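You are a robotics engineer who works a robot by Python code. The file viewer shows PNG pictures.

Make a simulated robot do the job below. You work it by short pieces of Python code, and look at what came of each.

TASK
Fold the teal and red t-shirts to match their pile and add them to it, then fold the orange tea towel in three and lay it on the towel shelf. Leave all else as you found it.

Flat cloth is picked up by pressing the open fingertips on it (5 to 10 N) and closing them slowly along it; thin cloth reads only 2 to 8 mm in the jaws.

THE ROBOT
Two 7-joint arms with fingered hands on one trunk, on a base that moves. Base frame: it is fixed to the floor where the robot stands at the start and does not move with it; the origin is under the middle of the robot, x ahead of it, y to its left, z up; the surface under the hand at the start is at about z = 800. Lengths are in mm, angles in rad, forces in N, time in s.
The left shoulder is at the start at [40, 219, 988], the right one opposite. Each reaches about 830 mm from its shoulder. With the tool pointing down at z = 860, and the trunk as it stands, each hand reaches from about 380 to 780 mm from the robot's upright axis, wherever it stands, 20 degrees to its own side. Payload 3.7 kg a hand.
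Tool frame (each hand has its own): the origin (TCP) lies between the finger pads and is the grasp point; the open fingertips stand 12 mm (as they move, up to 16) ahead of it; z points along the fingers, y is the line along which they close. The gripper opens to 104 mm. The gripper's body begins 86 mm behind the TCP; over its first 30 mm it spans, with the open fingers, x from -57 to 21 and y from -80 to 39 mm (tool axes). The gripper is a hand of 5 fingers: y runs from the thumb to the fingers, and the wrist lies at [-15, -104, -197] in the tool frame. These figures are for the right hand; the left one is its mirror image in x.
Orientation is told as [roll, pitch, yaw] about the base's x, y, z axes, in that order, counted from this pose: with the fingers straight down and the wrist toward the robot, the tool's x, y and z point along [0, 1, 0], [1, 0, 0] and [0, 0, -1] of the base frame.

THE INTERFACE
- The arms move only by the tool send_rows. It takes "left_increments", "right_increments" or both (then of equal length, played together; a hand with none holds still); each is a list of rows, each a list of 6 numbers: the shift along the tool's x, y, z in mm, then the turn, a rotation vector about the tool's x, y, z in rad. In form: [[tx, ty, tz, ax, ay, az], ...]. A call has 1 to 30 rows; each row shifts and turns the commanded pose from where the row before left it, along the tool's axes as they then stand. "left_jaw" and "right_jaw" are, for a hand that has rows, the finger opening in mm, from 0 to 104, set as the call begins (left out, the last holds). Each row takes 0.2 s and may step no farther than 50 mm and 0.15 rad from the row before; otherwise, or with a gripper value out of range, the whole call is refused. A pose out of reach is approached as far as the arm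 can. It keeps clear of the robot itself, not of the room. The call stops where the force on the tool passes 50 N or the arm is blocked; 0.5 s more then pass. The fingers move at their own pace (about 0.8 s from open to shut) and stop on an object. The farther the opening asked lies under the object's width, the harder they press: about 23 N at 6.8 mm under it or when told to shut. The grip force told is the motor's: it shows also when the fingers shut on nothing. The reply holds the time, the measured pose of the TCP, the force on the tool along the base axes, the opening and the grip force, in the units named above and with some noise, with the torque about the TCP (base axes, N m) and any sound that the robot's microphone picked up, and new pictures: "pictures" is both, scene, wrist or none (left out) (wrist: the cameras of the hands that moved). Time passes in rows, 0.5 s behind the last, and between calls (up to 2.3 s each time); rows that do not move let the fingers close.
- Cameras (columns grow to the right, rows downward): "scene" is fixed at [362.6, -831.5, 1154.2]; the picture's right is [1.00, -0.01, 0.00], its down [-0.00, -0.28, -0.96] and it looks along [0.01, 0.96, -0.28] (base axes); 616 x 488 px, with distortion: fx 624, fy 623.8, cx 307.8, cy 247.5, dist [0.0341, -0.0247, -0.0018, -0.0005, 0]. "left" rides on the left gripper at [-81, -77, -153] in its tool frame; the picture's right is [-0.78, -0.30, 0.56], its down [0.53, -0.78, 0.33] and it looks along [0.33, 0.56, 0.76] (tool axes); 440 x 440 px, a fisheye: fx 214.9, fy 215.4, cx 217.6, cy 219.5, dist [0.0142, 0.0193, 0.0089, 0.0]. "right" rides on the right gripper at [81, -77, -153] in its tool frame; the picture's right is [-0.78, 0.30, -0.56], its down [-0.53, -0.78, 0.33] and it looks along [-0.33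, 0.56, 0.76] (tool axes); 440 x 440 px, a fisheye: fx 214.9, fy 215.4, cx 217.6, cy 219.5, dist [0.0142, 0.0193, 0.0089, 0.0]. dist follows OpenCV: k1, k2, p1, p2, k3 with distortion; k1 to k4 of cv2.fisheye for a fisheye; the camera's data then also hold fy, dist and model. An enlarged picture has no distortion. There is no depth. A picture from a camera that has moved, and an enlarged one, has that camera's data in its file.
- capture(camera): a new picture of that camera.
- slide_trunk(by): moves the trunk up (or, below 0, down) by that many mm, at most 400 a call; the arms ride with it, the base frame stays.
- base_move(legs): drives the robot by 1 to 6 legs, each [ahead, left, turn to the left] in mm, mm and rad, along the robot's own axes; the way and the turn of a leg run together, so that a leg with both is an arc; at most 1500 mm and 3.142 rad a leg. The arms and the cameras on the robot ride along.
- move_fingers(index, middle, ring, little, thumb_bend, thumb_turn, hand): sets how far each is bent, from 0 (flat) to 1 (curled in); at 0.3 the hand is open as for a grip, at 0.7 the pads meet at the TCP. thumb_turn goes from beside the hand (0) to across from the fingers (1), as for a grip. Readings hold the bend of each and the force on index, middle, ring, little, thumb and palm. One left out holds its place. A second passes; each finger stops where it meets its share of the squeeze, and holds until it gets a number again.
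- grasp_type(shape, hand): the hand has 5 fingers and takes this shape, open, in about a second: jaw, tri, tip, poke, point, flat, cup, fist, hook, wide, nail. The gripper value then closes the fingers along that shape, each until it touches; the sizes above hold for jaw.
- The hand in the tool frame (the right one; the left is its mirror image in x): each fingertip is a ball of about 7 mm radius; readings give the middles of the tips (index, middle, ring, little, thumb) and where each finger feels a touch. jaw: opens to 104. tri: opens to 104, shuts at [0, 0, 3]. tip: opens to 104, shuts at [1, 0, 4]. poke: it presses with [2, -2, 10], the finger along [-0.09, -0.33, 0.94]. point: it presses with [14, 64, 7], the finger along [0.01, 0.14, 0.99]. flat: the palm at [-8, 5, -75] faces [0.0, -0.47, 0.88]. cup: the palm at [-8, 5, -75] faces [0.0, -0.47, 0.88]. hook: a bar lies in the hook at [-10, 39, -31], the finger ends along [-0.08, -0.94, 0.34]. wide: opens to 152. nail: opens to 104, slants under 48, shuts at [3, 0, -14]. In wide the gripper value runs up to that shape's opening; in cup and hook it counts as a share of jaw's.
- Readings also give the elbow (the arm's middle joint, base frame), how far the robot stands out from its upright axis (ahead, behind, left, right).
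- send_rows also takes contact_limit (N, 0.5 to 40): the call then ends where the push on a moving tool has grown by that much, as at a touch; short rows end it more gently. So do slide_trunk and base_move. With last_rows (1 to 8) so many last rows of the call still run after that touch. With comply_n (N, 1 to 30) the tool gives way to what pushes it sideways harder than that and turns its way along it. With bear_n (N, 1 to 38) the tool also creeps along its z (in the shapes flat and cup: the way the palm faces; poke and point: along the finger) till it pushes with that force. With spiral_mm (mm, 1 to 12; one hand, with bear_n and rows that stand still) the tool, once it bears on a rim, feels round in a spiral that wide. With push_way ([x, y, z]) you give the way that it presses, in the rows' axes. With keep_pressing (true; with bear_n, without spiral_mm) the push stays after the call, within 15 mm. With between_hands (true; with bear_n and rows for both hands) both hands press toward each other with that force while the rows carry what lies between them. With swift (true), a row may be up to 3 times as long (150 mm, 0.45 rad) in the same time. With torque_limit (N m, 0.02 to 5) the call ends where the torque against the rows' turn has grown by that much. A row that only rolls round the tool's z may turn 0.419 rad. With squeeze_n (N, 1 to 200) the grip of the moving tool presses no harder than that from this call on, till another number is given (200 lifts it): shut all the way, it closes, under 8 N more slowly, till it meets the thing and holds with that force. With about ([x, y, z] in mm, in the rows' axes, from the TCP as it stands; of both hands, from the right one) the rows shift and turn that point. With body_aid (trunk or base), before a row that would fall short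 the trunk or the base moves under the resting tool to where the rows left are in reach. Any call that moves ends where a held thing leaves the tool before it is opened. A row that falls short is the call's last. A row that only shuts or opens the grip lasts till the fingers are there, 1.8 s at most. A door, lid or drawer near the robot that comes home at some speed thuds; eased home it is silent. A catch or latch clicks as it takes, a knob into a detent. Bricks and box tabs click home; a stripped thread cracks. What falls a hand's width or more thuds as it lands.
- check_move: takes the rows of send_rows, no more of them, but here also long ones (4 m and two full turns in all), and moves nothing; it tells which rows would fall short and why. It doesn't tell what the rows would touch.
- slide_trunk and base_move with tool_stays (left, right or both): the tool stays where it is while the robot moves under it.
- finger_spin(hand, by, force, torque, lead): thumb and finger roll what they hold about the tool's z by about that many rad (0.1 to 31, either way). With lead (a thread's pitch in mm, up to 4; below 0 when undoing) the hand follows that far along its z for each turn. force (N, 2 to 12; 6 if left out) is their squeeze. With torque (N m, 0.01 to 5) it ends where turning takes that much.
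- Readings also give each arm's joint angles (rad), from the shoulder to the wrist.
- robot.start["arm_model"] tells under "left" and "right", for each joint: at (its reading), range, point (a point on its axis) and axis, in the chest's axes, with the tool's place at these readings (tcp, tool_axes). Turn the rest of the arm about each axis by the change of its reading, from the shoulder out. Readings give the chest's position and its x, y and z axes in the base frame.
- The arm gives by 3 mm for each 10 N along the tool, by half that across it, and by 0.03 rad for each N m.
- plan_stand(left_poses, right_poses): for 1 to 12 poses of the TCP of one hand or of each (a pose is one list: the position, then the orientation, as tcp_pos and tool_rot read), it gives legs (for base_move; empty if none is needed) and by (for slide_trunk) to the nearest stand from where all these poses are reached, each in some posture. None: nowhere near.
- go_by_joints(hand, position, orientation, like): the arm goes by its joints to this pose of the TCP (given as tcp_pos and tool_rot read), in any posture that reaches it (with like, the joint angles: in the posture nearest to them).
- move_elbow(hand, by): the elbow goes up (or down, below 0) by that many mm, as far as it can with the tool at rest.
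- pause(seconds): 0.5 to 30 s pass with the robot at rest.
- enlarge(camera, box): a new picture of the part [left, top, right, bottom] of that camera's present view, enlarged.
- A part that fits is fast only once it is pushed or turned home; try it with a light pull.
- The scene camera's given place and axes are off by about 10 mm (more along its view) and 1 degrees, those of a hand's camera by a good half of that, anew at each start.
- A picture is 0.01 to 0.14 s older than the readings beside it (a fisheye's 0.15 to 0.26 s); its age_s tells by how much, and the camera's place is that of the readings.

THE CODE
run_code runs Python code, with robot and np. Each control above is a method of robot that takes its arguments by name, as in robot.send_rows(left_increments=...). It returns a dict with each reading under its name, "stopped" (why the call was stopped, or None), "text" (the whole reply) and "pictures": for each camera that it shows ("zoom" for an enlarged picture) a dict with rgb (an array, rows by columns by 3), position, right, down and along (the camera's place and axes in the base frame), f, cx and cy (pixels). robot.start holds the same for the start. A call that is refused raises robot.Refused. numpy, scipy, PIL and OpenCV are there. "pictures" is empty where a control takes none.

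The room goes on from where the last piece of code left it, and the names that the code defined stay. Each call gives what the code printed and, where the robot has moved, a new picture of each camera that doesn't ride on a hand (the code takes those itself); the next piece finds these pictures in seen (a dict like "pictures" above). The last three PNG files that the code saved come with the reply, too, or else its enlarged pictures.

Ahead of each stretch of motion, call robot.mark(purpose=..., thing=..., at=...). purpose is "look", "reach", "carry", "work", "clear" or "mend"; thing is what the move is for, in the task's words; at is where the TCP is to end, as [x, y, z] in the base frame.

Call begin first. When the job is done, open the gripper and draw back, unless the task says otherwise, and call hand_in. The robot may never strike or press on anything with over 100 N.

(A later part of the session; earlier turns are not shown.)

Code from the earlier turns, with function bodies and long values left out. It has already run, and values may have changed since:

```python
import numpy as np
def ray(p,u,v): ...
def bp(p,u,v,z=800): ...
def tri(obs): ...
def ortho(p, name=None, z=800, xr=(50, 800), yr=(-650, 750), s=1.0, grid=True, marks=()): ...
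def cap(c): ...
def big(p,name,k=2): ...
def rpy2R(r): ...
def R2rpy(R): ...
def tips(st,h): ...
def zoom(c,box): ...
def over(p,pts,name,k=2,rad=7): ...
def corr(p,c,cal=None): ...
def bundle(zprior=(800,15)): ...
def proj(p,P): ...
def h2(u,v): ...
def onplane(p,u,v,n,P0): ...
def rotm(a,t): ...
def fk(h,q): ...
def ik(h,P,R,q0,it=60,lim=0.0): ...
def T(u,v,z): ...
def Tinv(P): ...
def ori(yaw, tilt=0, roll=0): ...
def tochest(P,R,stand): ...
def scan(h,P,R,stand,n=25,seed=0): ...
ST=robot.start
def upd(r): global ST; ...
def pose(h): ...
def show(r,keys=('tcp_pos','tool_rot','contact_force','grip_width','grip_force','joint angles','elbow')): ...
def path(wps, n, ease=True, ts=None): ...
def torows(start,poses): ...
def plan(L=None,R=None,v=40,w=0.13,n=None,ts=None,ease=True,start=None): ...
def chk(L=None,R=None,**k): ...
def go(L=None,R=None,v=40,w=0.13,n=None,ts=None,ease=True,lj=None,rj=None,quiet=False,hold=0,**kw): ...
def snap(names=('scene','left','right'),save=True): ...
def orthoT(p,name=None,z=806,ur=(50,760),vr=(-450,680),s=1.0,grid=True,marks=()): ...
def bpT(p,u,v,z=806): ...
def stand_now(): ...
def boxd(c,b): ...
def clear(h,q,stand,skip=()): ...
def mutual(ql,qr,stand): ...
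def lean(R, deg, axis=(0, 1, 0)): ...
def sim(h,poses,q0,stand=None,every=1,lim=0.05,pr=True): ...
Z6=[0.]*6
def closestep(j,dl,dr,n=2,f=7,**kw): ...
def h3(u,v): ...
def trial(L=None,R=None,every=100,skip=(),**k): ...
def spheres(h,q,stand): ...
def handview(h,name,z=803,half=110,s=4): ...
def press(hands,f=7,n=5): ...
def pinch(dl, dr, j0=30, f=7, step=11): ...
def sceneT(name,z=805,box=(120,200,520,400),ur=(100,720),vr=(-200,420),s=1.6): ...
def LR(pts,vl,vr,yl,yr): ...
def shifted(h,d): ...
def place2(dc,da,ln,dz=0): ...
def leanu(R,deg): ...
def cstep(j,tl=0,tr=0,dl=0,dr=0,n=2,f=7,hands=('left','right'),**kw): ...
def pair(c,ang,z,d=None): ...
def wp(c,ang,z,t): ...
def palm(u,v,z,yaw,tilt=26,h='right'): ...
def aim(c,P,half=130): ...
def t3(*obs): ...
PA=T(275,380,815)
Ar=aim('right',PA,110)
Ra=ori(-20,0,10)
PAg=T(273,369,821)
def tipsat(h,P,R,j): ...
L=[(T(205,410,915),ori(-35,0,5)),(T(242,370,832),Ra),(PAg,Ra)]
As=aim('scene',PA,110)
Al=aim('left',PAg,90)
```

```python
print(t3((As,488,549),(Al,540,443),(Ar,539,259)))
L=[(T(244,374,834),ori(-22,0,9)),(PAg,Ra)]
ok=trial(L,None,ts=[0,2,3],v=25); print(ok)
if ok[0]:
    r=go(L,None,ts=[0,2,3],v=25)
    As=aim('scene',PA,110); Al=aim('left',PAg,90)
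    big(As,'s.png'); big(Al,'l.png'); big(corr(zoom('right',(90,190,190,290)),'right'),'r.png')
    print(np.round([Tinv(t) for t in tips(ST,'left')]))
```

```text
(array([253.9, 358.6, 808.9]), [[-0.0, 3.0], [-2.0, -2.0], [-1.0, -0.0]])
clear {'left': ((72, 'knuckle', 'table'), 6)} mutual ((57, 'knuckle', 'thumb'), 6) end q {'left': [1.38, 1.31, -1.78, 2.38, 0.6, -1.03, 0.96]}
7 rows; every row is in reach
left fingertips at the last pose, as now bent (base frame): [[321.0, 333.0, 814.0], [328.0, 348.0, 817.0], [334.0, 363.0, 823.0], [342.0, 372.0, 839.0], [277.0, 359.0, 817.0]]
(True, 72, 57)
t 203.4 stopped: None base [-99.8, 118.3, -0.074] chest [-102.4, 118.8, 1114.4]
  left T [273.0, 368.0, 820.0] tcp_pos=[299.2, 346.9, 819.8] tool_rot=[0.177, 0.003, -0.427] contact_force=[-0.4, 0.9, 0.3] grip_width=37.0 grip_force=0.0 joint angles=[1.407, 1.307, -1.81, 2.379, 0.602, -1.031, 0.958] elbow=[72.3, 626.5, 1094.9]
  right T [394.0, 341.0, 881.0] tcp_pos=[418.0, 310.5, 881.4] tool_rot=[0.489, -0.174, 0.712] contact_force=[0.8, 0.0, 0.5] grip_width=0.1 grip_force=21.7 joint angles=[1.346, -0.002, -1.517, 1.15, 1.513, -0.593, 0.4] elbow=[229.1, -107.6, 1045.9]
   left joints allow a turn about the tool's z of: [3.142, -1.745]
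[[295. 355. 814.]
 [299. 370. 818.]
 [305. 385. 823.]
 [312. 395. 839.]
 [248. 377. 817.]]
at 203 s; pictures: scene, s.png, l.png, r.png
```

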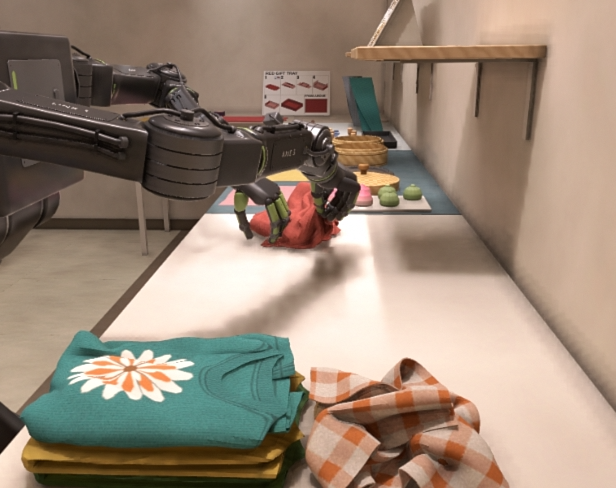

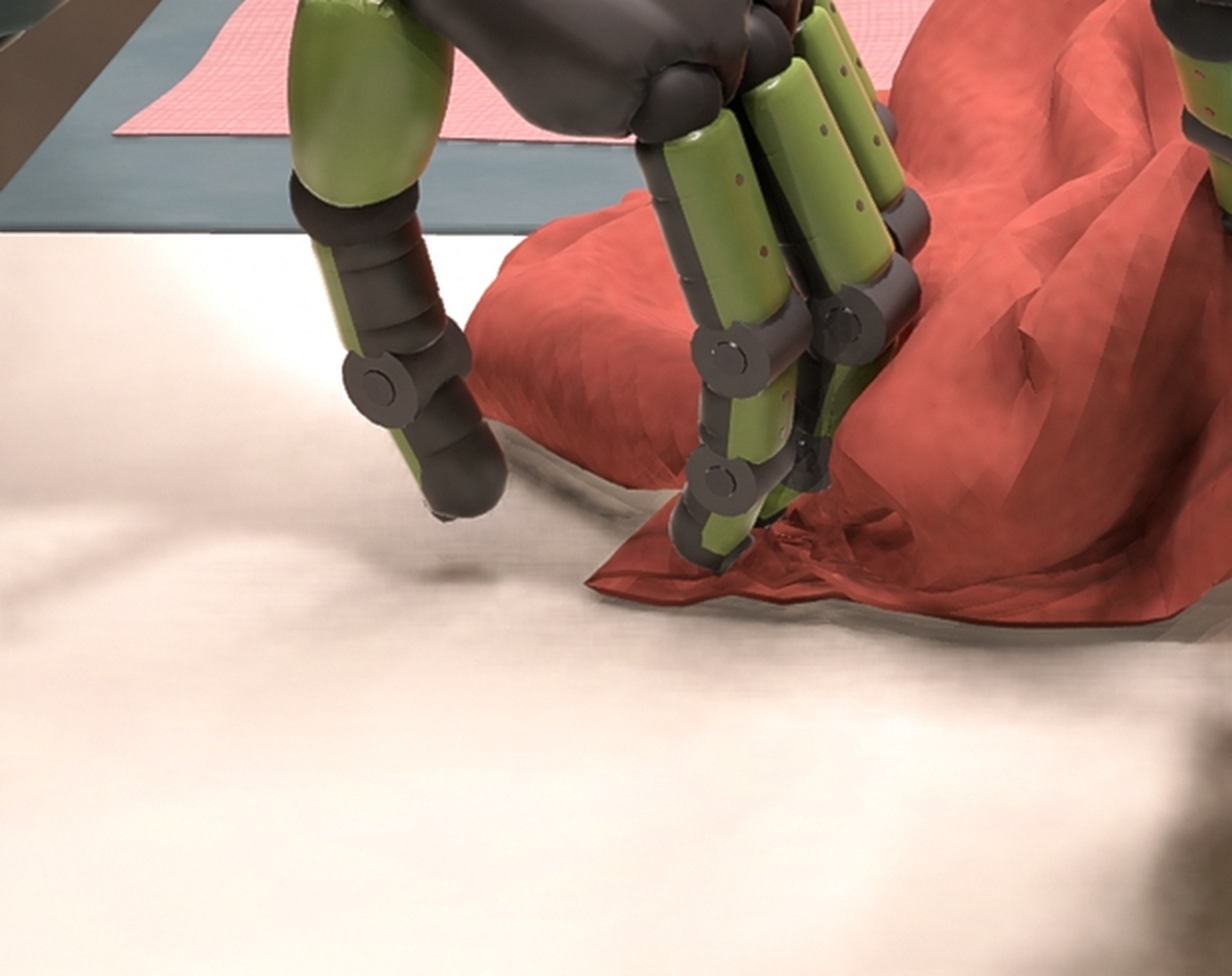

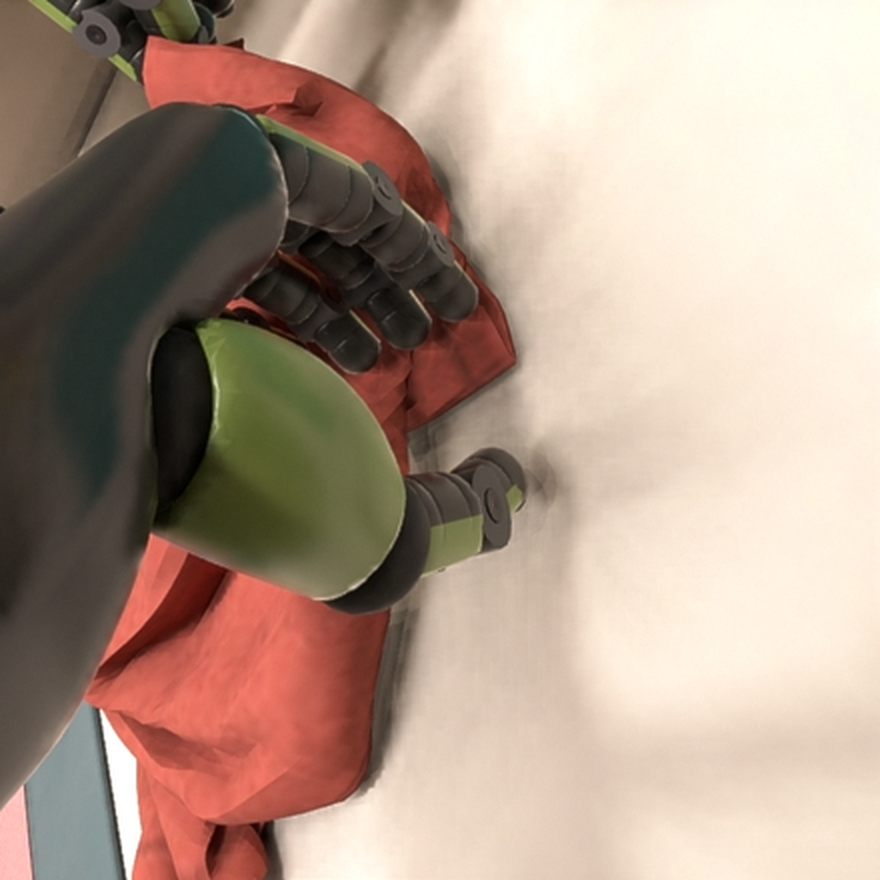

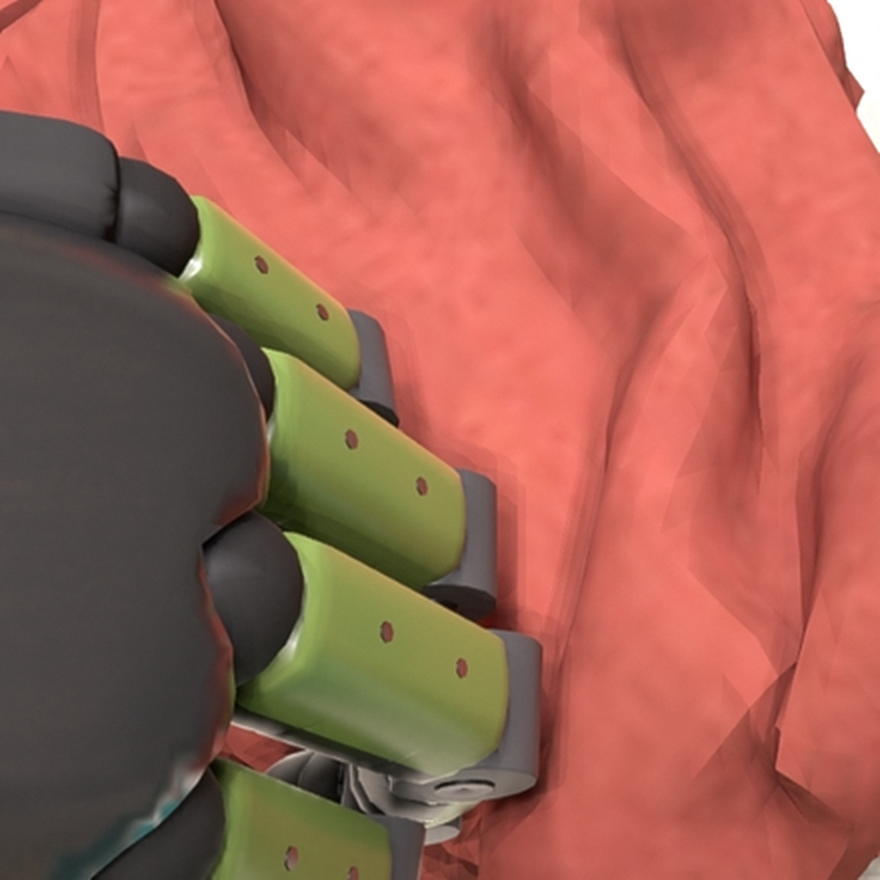

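```python
print(t3((As,584,584),(Al,516,362)))
print(bpT(Al,408,430,806),bpT(Al,516,362,805),bpT(Al,495,297,806),bpT(As,584,584,805))
print(t3((As,705,535),(Al,450,295)),t3((As,465,478),(Al,495,478)))
orthoT(Al,'l.png',z=806,ur=(200,380),vr=(290,470),s=5,marks=[Tinv(t) for t in tips(ST,'left')[[0,1,2,4]]])
```

```text
(array([270.7, 356.8, 804.1]), [[-1.0, 1.0], [-1.0, -0.0]])
[286.3 396.9 806. ] [269.7 356.2 805. ] [287.4 347.5 806. ] [271.3 354.5 805. ]
(array([293.3, 353.4, 814.9]), [[1.0, -1.0], [1.0, 0.0]]) (array([247.4, 375.1, 817.9]), [[-1.0, 1.0], [-1.0, -0.0]])
at 203 s; pictures: l.png
```

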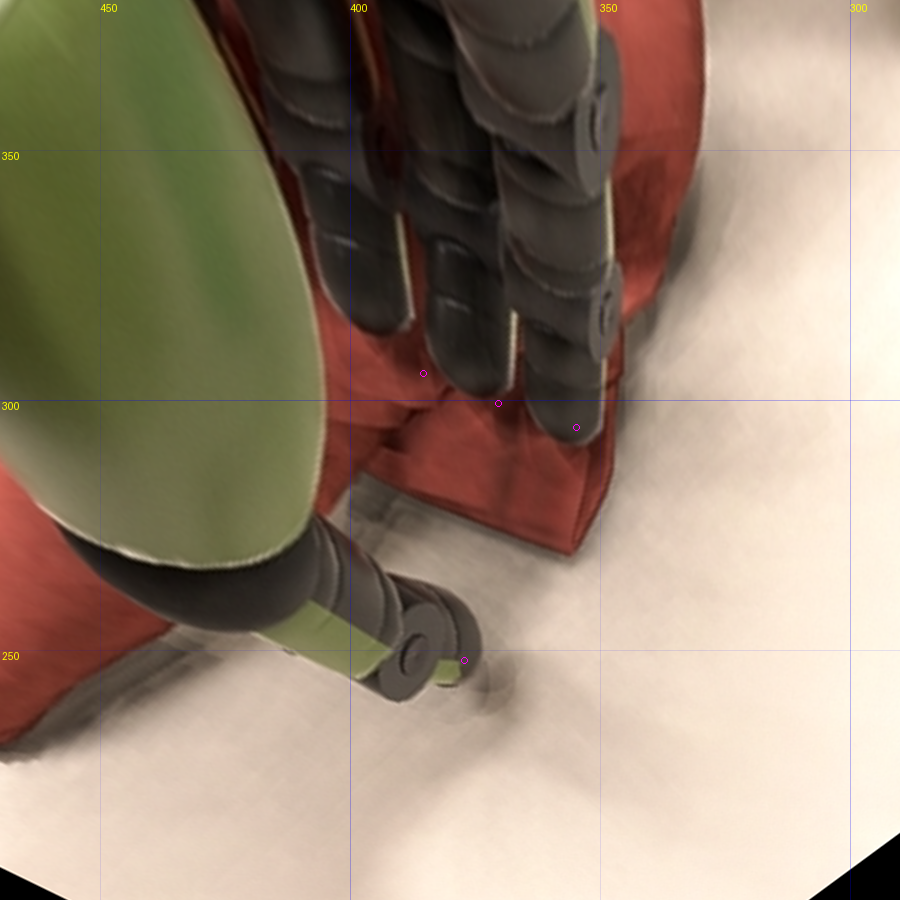

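```python
P0,R0=pose('left'); p0=Tinv(P0)
L=[(T(p0[0]+2,p0[1]+1,830),Ra),(T(289,368,830),Ra),(T(291,367,818),ori(-20,0,7))]
ok=trial(L,None,ts=[0,1,2,3],n=5); print(ok)
if ok[0]:
    r=go(L,None,ts=[0,1,2,3],n=5)
    As=aim('scene',PA,110); Al=aim('left',T(290,367,810),90)
    big(As,'s.png'); orthoT(Al,'l.png',z=806,ur=(200,380),vr=(290,470),s=5,marks=[Tinv(t) for t in tips(ST,'left')[[0,1,2,4]]])
    print(np.round([Tinv(t) for t in tips(ST,'left')]))
```

```text
clear {'left': ((68, 'knuckle', 'table'), 4)} mutual ((44, 'knuckle', 'thumb'), 2) end q {'left': [1.41, 1.29, -1.8, 2.3, 0.67, -0.95, 0.93]}
5 rows; every row is in reach
left fingertips at the last pose, as now bent (base frame): [[339.0, 330.0, 813.0], [346.0, 346.0, 815.0], [353.0, 361.0, 820.0], [360.0, 371.0, 835.0], [295.0, 356.0, 816.0]]
(True, 68, 44)
t 204.7 stopped: None base [-99.7, 118.3, -0.074] chest [-102.5, 119.0, 1114.4]
  left T [292.0, 367.0, 818.0] tcp_pos=[318.3, 344.3, 818.0] tool_rot=[0.116, -0.003, -0.418] contact_force=[-0.4, -0.1, 2.0] grip_width=37.5 grip_force=0.1 joint angles=[1.407, 1.293, -1.785, 2.297, 0.679, -0.951, 0.922] elbow=[77.3, 626.1, 1093.6]
  right T [394.0, 341.0, 881.0] tcp_pos=[417.7, 310.7, 881.4] tool_rot=[0.489, -0.174, 0.712] contact_force=[-0.1, 0.3, 0.3] grip_width=0.1 grip_force=21.7 joint angles=[1.346, -0.002, -1.517, 1.15, 1.513, -0.593, 0.4] elbow=[229.1, -107.6, 1045.9]
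   left joints allow a turn about the tool's z of: [2.793, -1.92]
[[314. 353. 813.]
 [318. 369. 815.]
 [325. 384. 821.]
 [331. 396. 835.]
 [268. 376. 815.]]
at 205 s; pictures: scene, s.png, l.png
```

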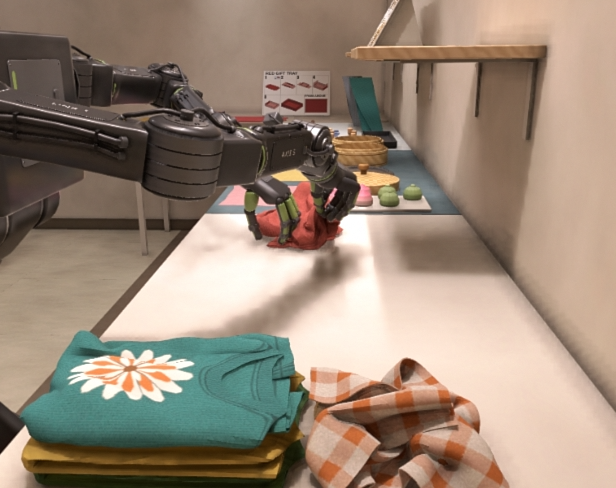

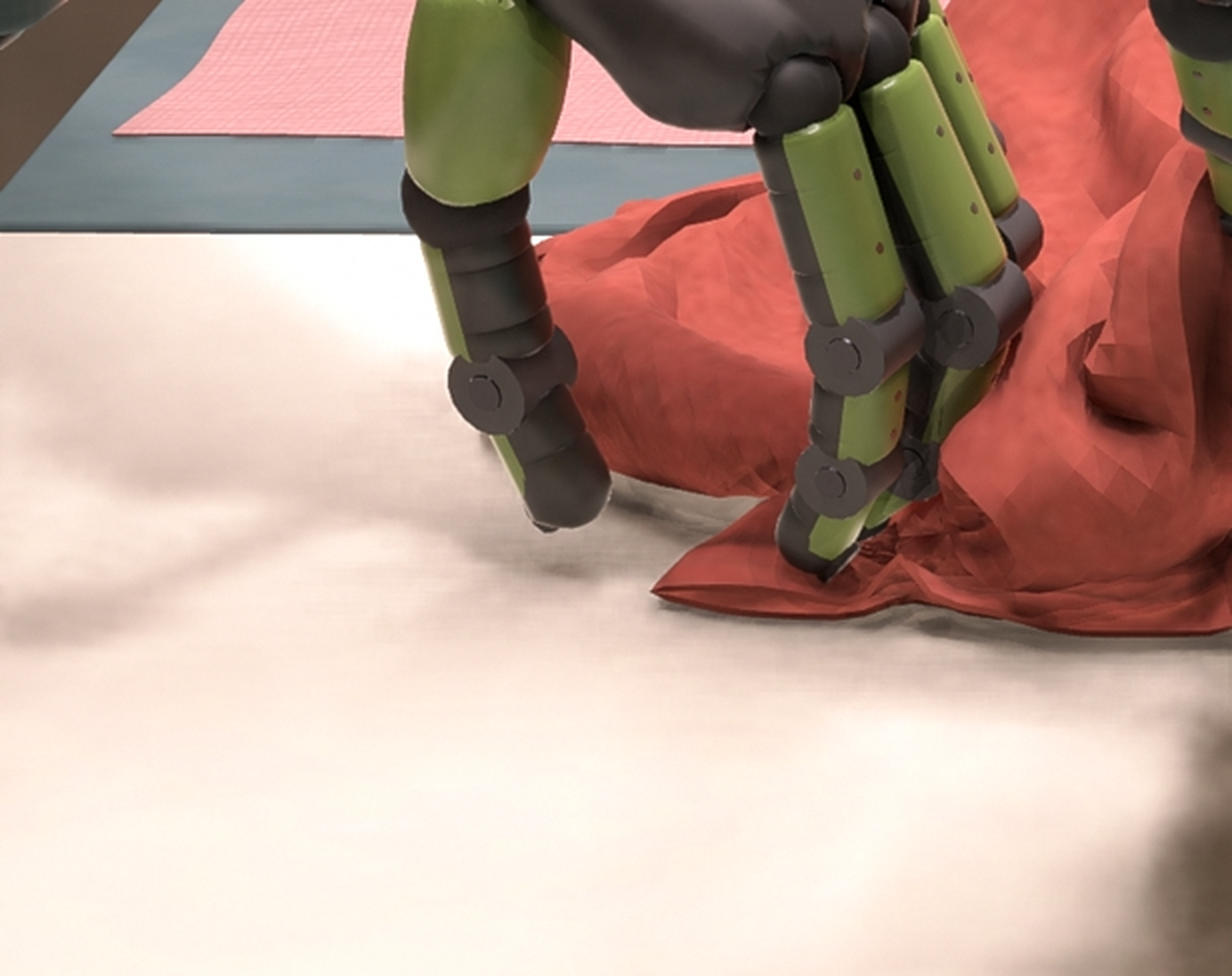

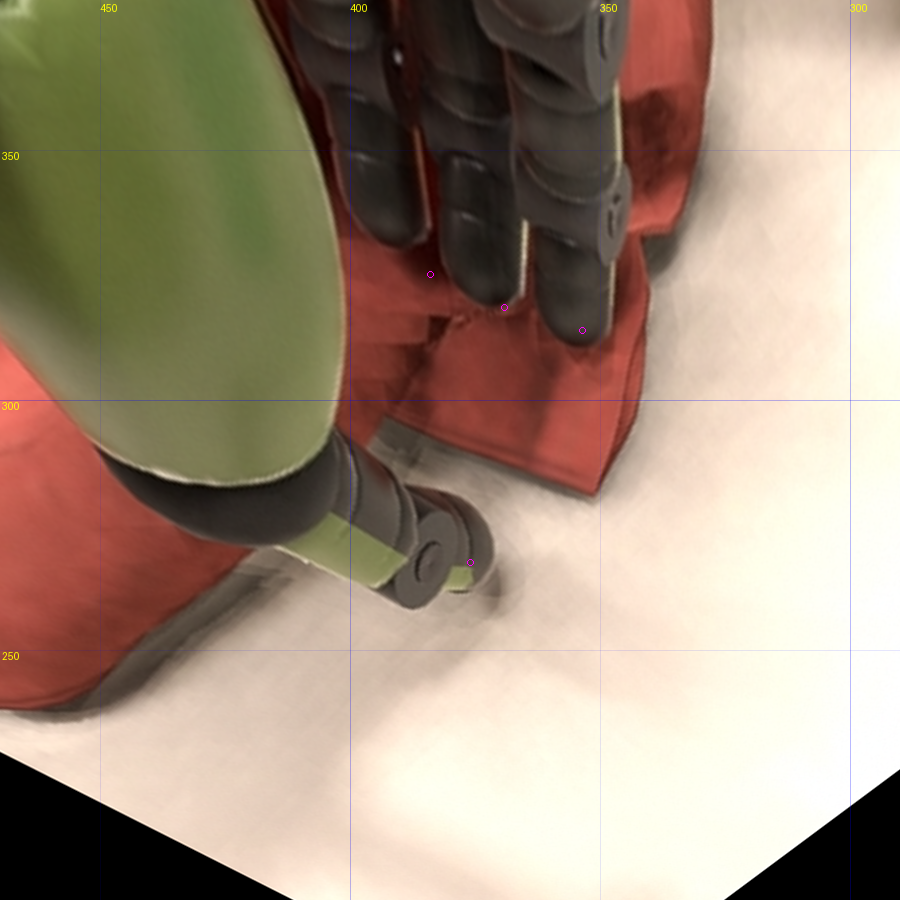

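```python
robot.mark(purpose='reach',thing='red t-shirt',at=T(290,367,813).tolist())
r=cstep(37,tl=7,n=4,f=7,hands=('left',),squeeze_n=22)
for j in (27,17,8):
    r=cstep(j,tl=0.5,dl=0,hands=('left',))
    if r['stopped']: break
As=aim('scene',PA,110); Al=aim('left',T(290,367,810),70)
big(As,'s.png'); big(Al,'l.png')
print(np.round([Tinv(t) for t in tips(ST,'left')]))
```

```text
37 [('l', 10.1, [0.13, 0.3], 36.5, 0.1, [807.0, 809.3, 802.0])] None
27 [('l', 4.7, [0.04, 0.05], 21.2, 0.0, [803.9, 806.9, 803.4])] None
17 [('l', 1.3, [0.04, -0.01], 16.2, 9.2, [806.2, 808.0, 808.0])] None
8 [('l', 6.4, [-0.06, -0.05], 9.4, 9.5, [802.5, 804.0, 803.3])] None
[[304. 358. 810.]
 [308. 375. 811.]
 [311. 391. 816.]
 [316. 404. 829.]
 [293. 368. 810.]]
at 209 s; pictures: scene, s.png, l.png
```

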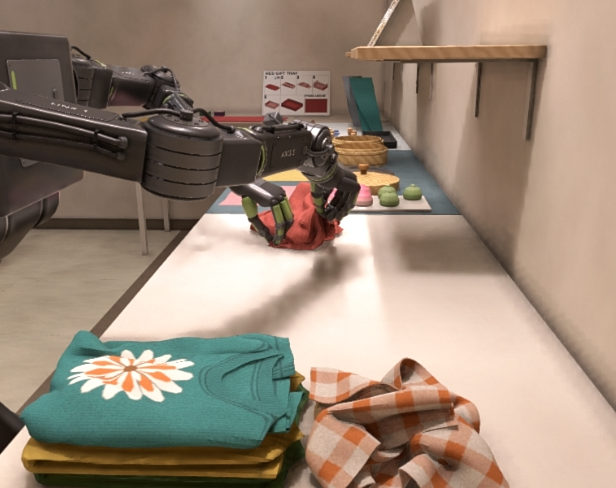

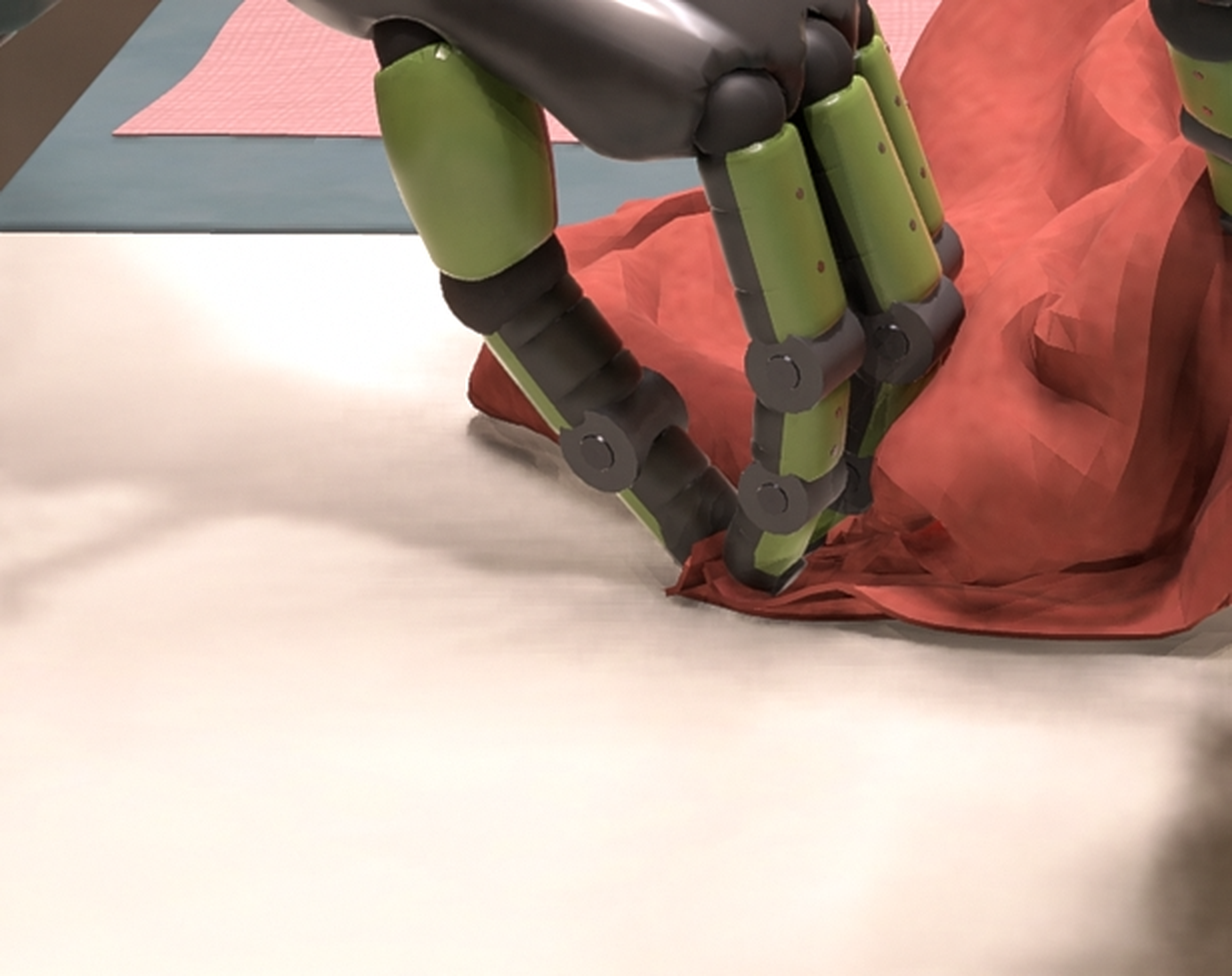

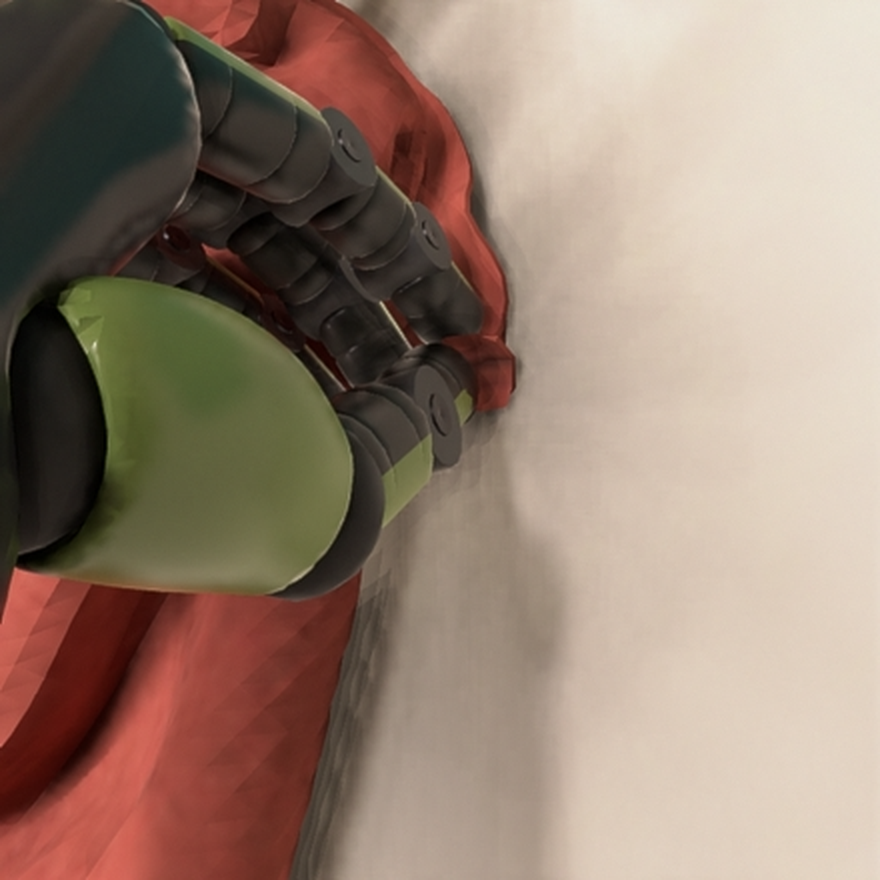

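```python
r=cstep(0,n=3,hands=('left',))
P0,R0=pose('left'); p0=Tinv(P0)
robot.mark(purpose='carry',thing='red t-shirt',at=T(275,345,895).tolist())
L=[(T(p0[0]-3,p0[1]-3,835),R0),(T(275,345,895),ori(-20,18,0))]
ok=trial(L,None,v=20); print(ok)
if ok[0] and ok[2]>20:
    r=go(L,None,v=20)
    As=aim('scene',T(300,360,870),150); Al=aim('left',pose('left')[0],110)
    big(As,'s.png'); big(Al,'l.png')
```

```text
0 [('l', 7.7, [-0.02, -0.06], 6.7, 22.3, [803.3, 803.7, 803.7])] None
clear {'left': ((68, 'knuckle', 'table'), 0)} mutual ((54, 'knuckle', 'thumb'), 1) end q {'left': [1.4, 1.52, -1.71, 2.49, 0.49, -0.72, 1.09]}
7 rows; every row is in reach
left fingertips at the last pose, as now bent (base frame): [[308.0, 314.0, 892.0], [313.0, 331.0, 891.0], [317.0, 347.0, 893.0], [321.0, 362.0, 905.0], [299.0, 325.0, 891.0]]
(True, 68, 54)
t 211.8 stopped: None base [-99.8, 118.3, -0.074] chest [-102.6, 118.5, 1114.8]
  left T [275.0, 345.0, 892.0] tcp_pos=[299.8, 324.0, 892.0] tool_rot=[-0.008, -0.305, -0.415] contact_force=[-0.3, 0.1, 0.4] grip_width=6.5 grip_force=21.9 joint angles=[1.363, 1.531, -1.679, 2.51, 0.485, -0.742, 1.098] elbow=[4.2, 645.0, 1108.4]
  right T [394.0, 341.0, 881.0] tcp_pos=[418.1, 310.7, 881.3] tool_rot=[0.489, -0.174, 0.712] contact_force=[0.3, 0.3, -1.2] grip_width=0.1 grip_force=22.5 joint angles=[1.346, -0.002, -1.517, 1.148, 1.515, -0.595, 0.396] elbow=[229.2, -107.1, 1043.3]
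   left joints allow a turn about the tool's z of: [0.175, 0.0]
at 212 s; pictures: scene, s.png, l.png
```

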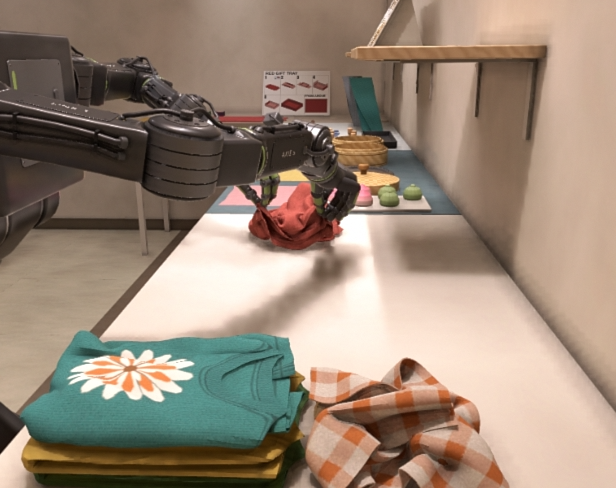

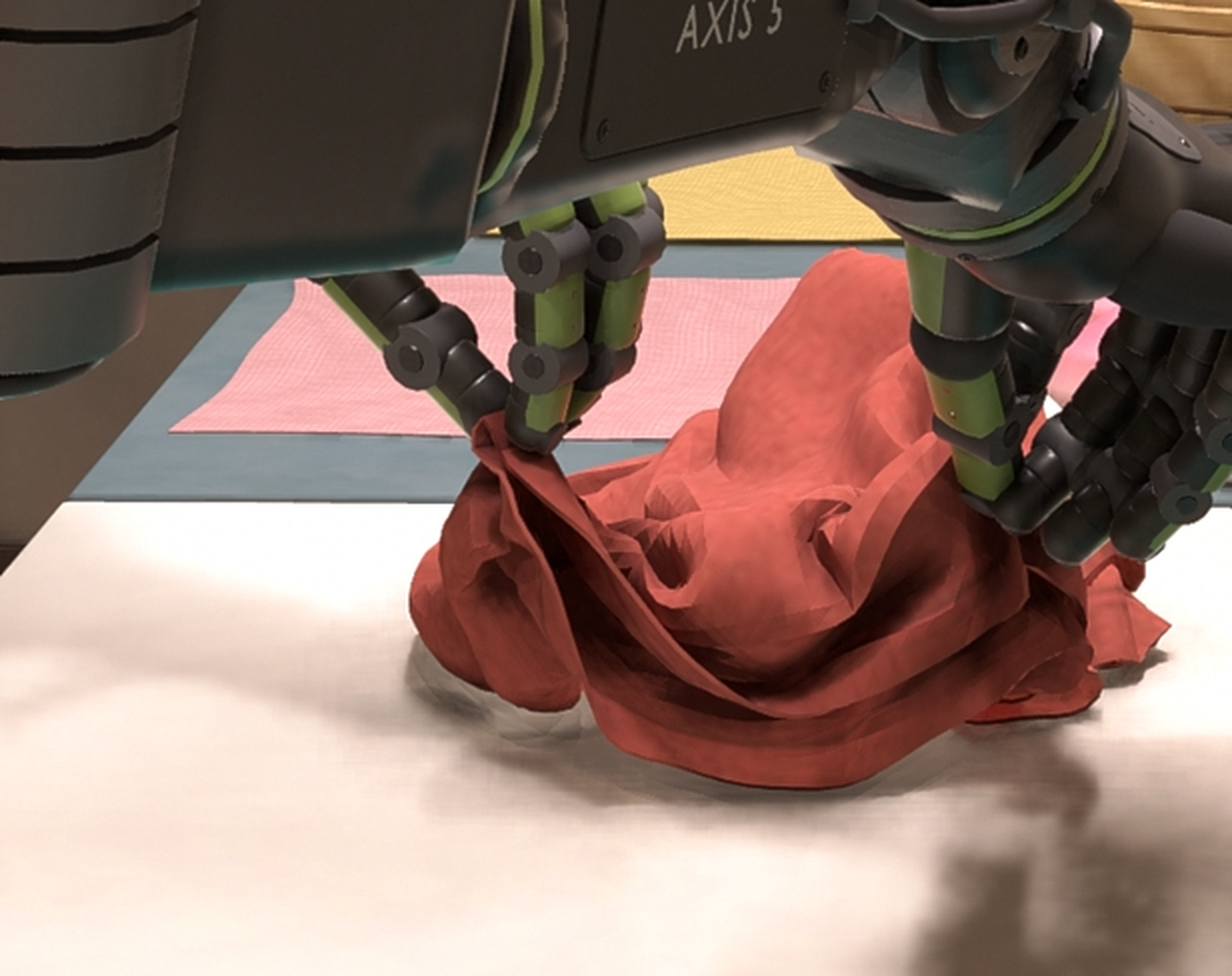

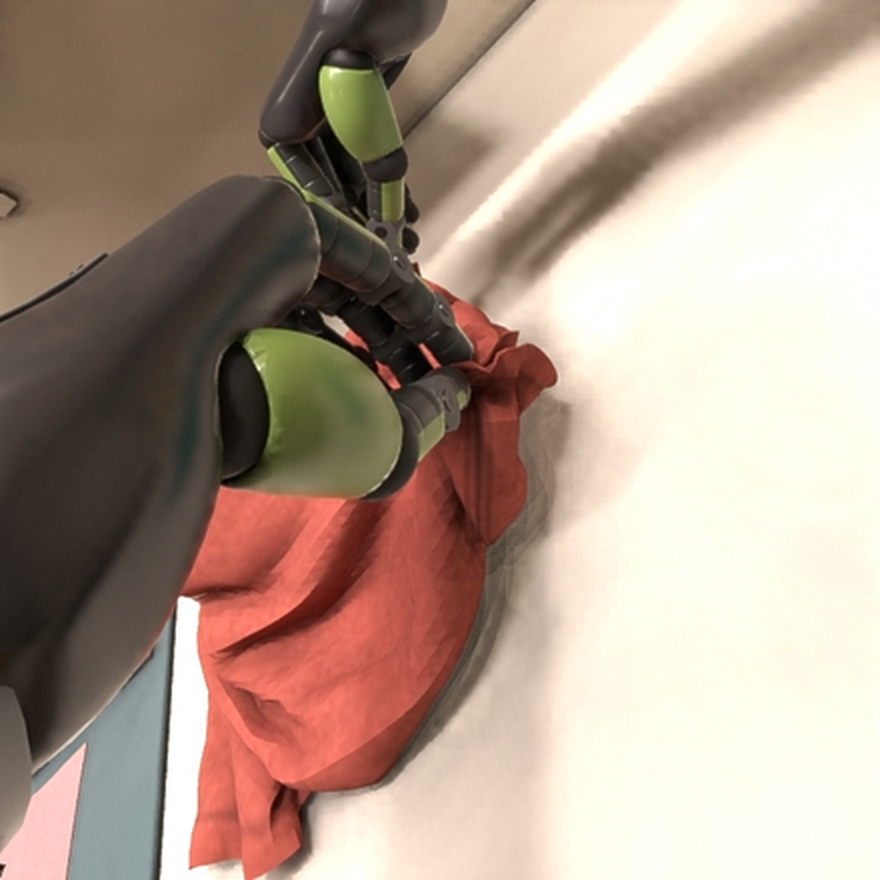

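```python
Lw=[(T(285,335,915),ori(-20,18,0)),(T(315,270,1040),ori(-20,30,0)),(T(315,200,1230),ori(-20,52,0)),(T(305,160,1425),ori(-20,70,0))]
Rw=[(T(395,285,915),ori(45,15,22)),(T(350,110,975),ori(45,30,10)),(T(290,-20,1040),ori(45,48,0)),(T(260,-50,1080),ori(45,60,0))]
print(trial(Lw,Rw,ts=[0,1,2.2,3.4,4.6],v=42))
```

```text
clear {'left': ((92, 'fingers', 'shelf'), 11), 'right': ((65, 'wrist', 'shelf'), 4)} mutual ((58, 'knuckle', 'cam'), 0) end q {'left': [2.4, 0.73, -1.36, 2.1, 0.74, -1.17, 1.4], 'right': [2.48, 1.74, -2.55, 2.49, -1.54, -0.05, 2.98]}
23 rows; left hand would fall short: row 7, 9, 11, 12, 13 (row 7: joint 4 at its end (1 is at the shoulder); short by 9.0 mm and 0.017 rad; another posture of the arm reaches the last pose; with body_aid the robot looks for a place from which the rows are in reach)
right hand would fall short: row 18, 20, 23 (row 18: joint 4 at its end (1 is at the shoulder); short by 8.0 mm and 0.017 rad; the last pose is in reach with the trunk moved by 50.0 mm; with body_aid the robot looks for a place from which the rows are in reach)
left fingertips at the last pose, as now bent (base frame): [[317.0, 127.0, 1433.0], [323.0, 143.0, 1431.0], [326.0, 160.0, 1430.0], [323.0, 179.0, 1436.0], [313.0, 136.0, 1423.0]]
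right fingertips at the last pose, as now bent (base frame): [[253.0, -59.0, 1079.0], [262.0, -76.0, 1076.0], [271.0, -90.0, 1077.0], [275.0, -108.0, 1085.0], [255.0, -70.0, 1076.0]]
(False, 65, 58)
at 212 s; pictures: scene
```

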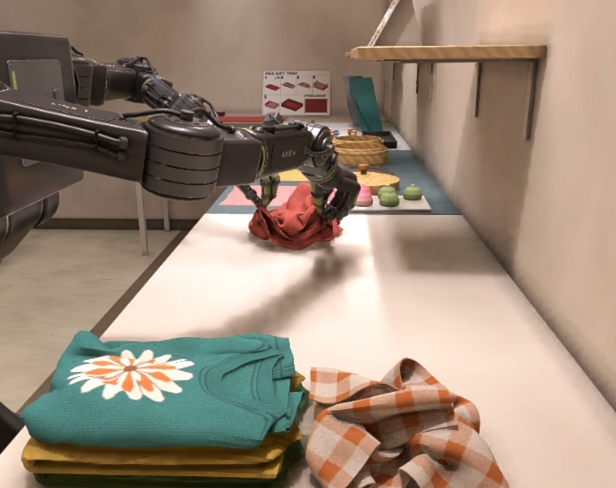

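```python
Lw=[(T(295,335,920),ori(-25,15,0)),(T(325,265,1040),ori(-38,18,0)),(T(325,195,1230),ori(-42,35,0)),(T(315,160,1425),ori(-42,60,0))]
Rw=[(T(395,280,915),ori(45,15,22)),(T(370,110,970),ori(50,25,10)),(T(345,-10,1020),ori(58,38,0)),(T(330,-50,1060),ori(65,50,0))]
print(trial(Lw,Rw,ts=[0,1,2.2,3.4,4.6],v=42))
```

```text
clear {'left': ((78, 'fingers', 'shelf'), 12), 'right': ((65, 'wrist', 'shelf'), 4)} mutual ((58, 'knuckle', 'cam'), 0) end q {'left': [2.16, 0.81, -1.11, 1.88, 1.28, -0.82, 0.81], 'right': [1.03, 1.35, -1.0, 2.03, 2.78, -0.51, -1.28]}
23 rows; every row is in reach
left fingertips at the last pose, as now bent (base frame): [[324.0, 125.0, 1431.0], [335.0, 138.0, 1430.0], [345.0, 153.0, 1429.0], [349.0, 170.0, 1437.0], [322.0, 136.0, 1423.0]]
right fingertips at the last pose, as now bent (base frame): [[320.0, -66.0, 1058.0], [333.0, -79.0, 1055.0], [347.0, -89.0, 1057.0], [357.0, -103.0, 1067.0], [325.0, -75.0, 1056.0]]
(True, 65, 58)
at 212 s; pictures: scene
```

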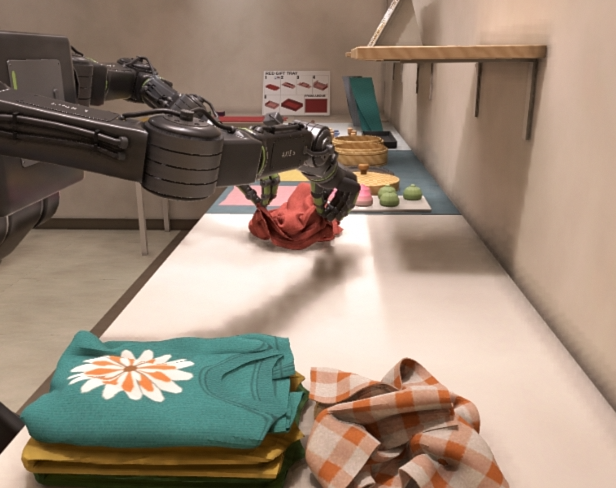

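```python
Rw=[(T(395,280,915),ori(45,15,22)),(T(375,120,925),ori(47,22,10)),(T(350,0,915),ori(50,28,0)),(T(340,-40,910),ori(50,30,0))]
ok=trial(Lw,Rw,ts=[0,1,2.2,3.4,4.6],v=40); print(ok)
if ok[0] and ok[1]>25:
    robot.mark(purpose='carry',thing='red t-shirt',at=Lw[-1][0].tolist())
    upd(robot.send_rows(right_increments=[Z6],right_jaw=60))
    r=go(Lw,Rw,ts=[0,1,2.2,3.4,4.6],v=40)
    S=snap()
```

```text
clear {'left': ((77, 'fingers', 'shelf'), 12), 'right': ((62, 'wrist', 'shelf'), 3)} mutual ((58, 'knuckle', 'cam'), 0) end q {'left': [2.16, 0.81, -1.11, 1.88, 1.28, -0.82, 0.81], 'right': [1.5, 1.27, -1.81, 2.15, 1.19, -0.16, 0.2]}
24 rows; every row is in reach
left fingertips at the last pose, as now bent (base frame): [[325.0, 125.0, 1432.0], [336.0, 138.0, 1430.0], [345.0, 153.0, 1429.0], [350.0, 170.0, 1437.0], [323.0, 136.0, 1423.0]]
right fingertips at the last pose, as now bent (base frame): [[333.0, -56.0, 905.0], [342.0, -72.0, 905.0], [353.0, -85.0, 907.0], [362.0, -99.0, 919.0], [335.0, -66.0, 906.0]]
(True, 62, 58)
t 219.5 stopped: None base [-99.7, 118.3, -0.074] chest [-104.5, 115.4, 1114.6]
  left T [311.0, 159.0, 1424.0] tcp_pos=[322.3, 135.2, 1423.6] tool_rot=[0.003, -1.046, -0.819] contact_force=[-0.1, 0.1, -0.1] grip_width=6.0 grip_force=22.0 joint angles=[2.171, 0.82, -1.121, 1.883, 1.304, -0.806, 0.808] elbow=[150.7, 538.9, 1250.9]
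  right T [339.0, -40.0, 908.0] tcp_pos=[335.1, -65.5, 908.0] tool_rot=[0.009, -0.527, 0.797] contact_force=[-0.1, -0.3, -0.2] grip_width=59.6 grip_force=0.1 joint angles=[1.436, 1.272, -1.744, 2.154, 1.194, -0.173, 0.19] elbow=[8.2, -409.2, 1095.8]
   left joints allow a turn about the tool's z of: [3.142, -3.142] | right joints allow a turn about the tool's z of: [0.0, 0.0]
at 221 s; pictures: scene, scene.png, left.png, right.png
```

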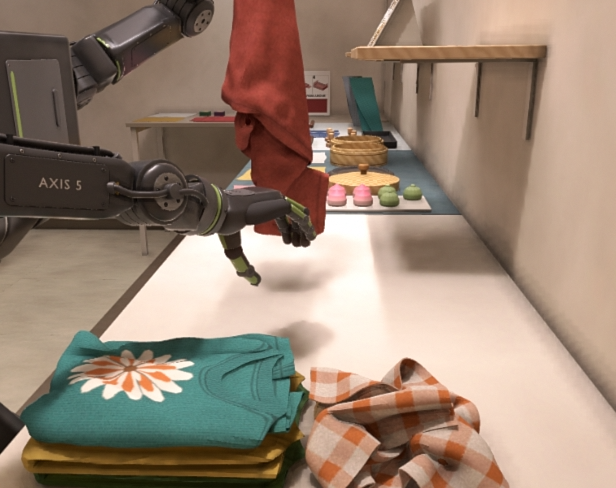

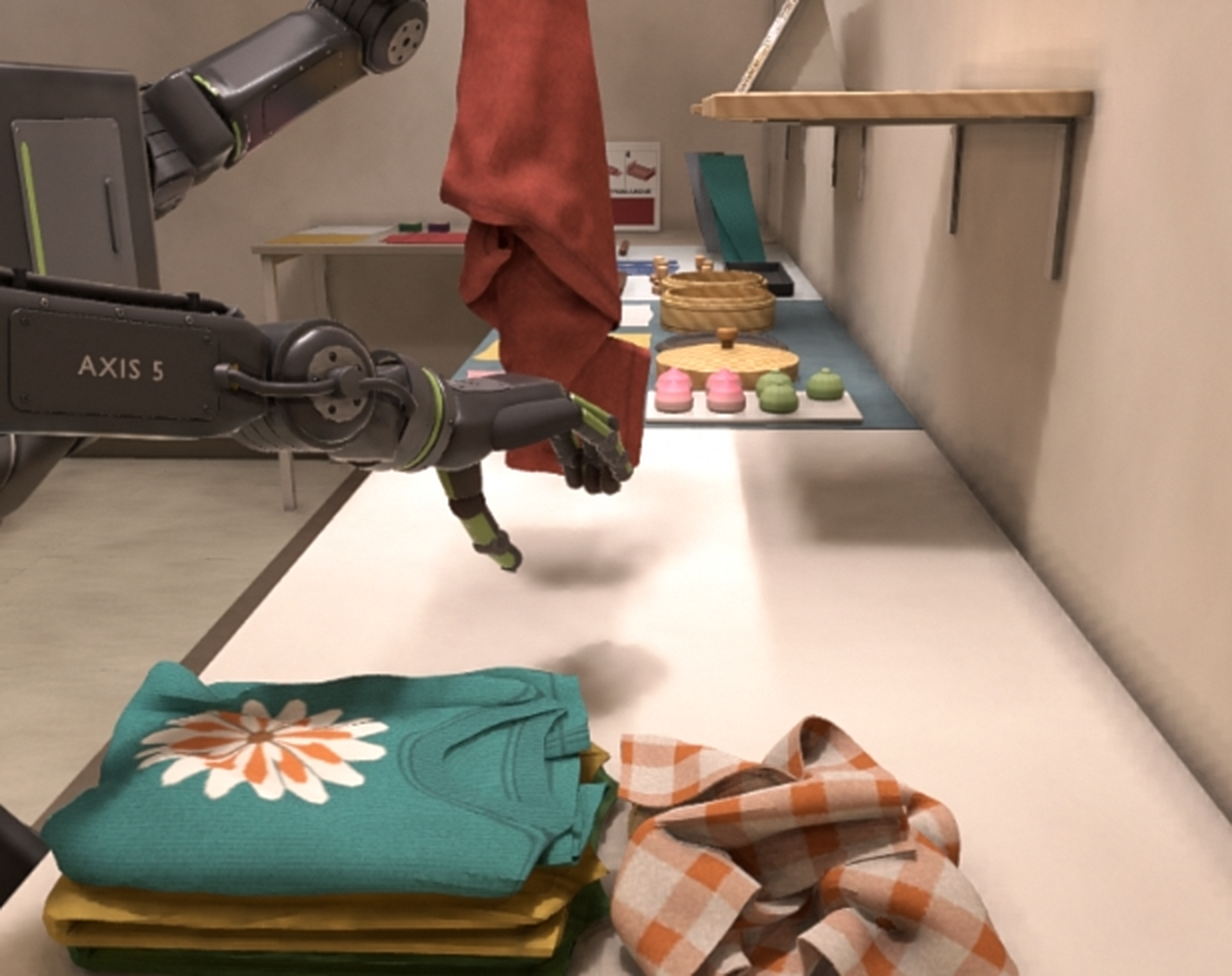

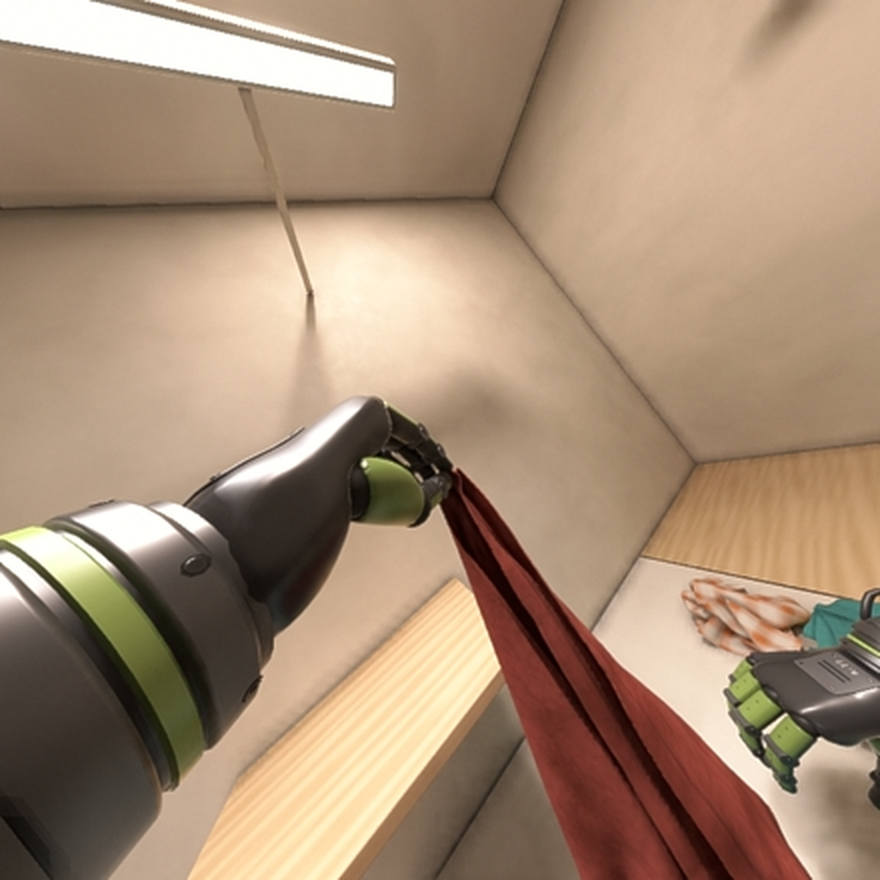

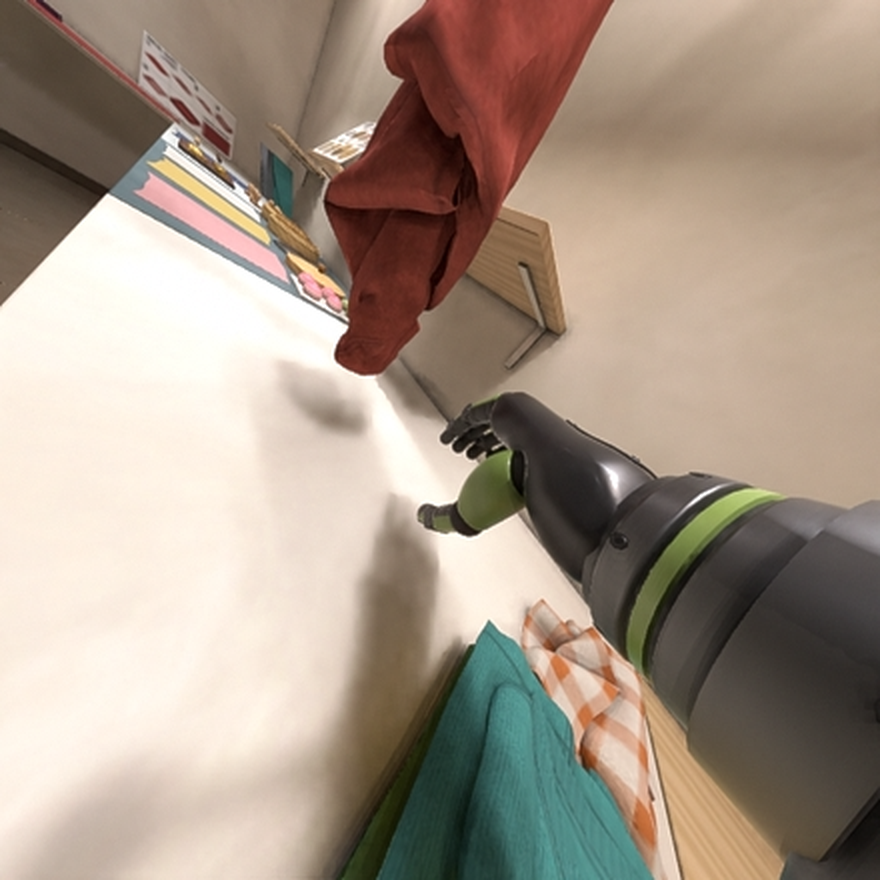

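```python
Bs=corr(zoom('scene',(180,10,370,160)),'scene'); big(Bs,'s.png')
Fr=cap('right'); Fl=cap('left')
big(Fr,'r.png'); big(Fl,'l.png')
```

```text
at 224 s; pictures: s.png, r.png, l.png
```

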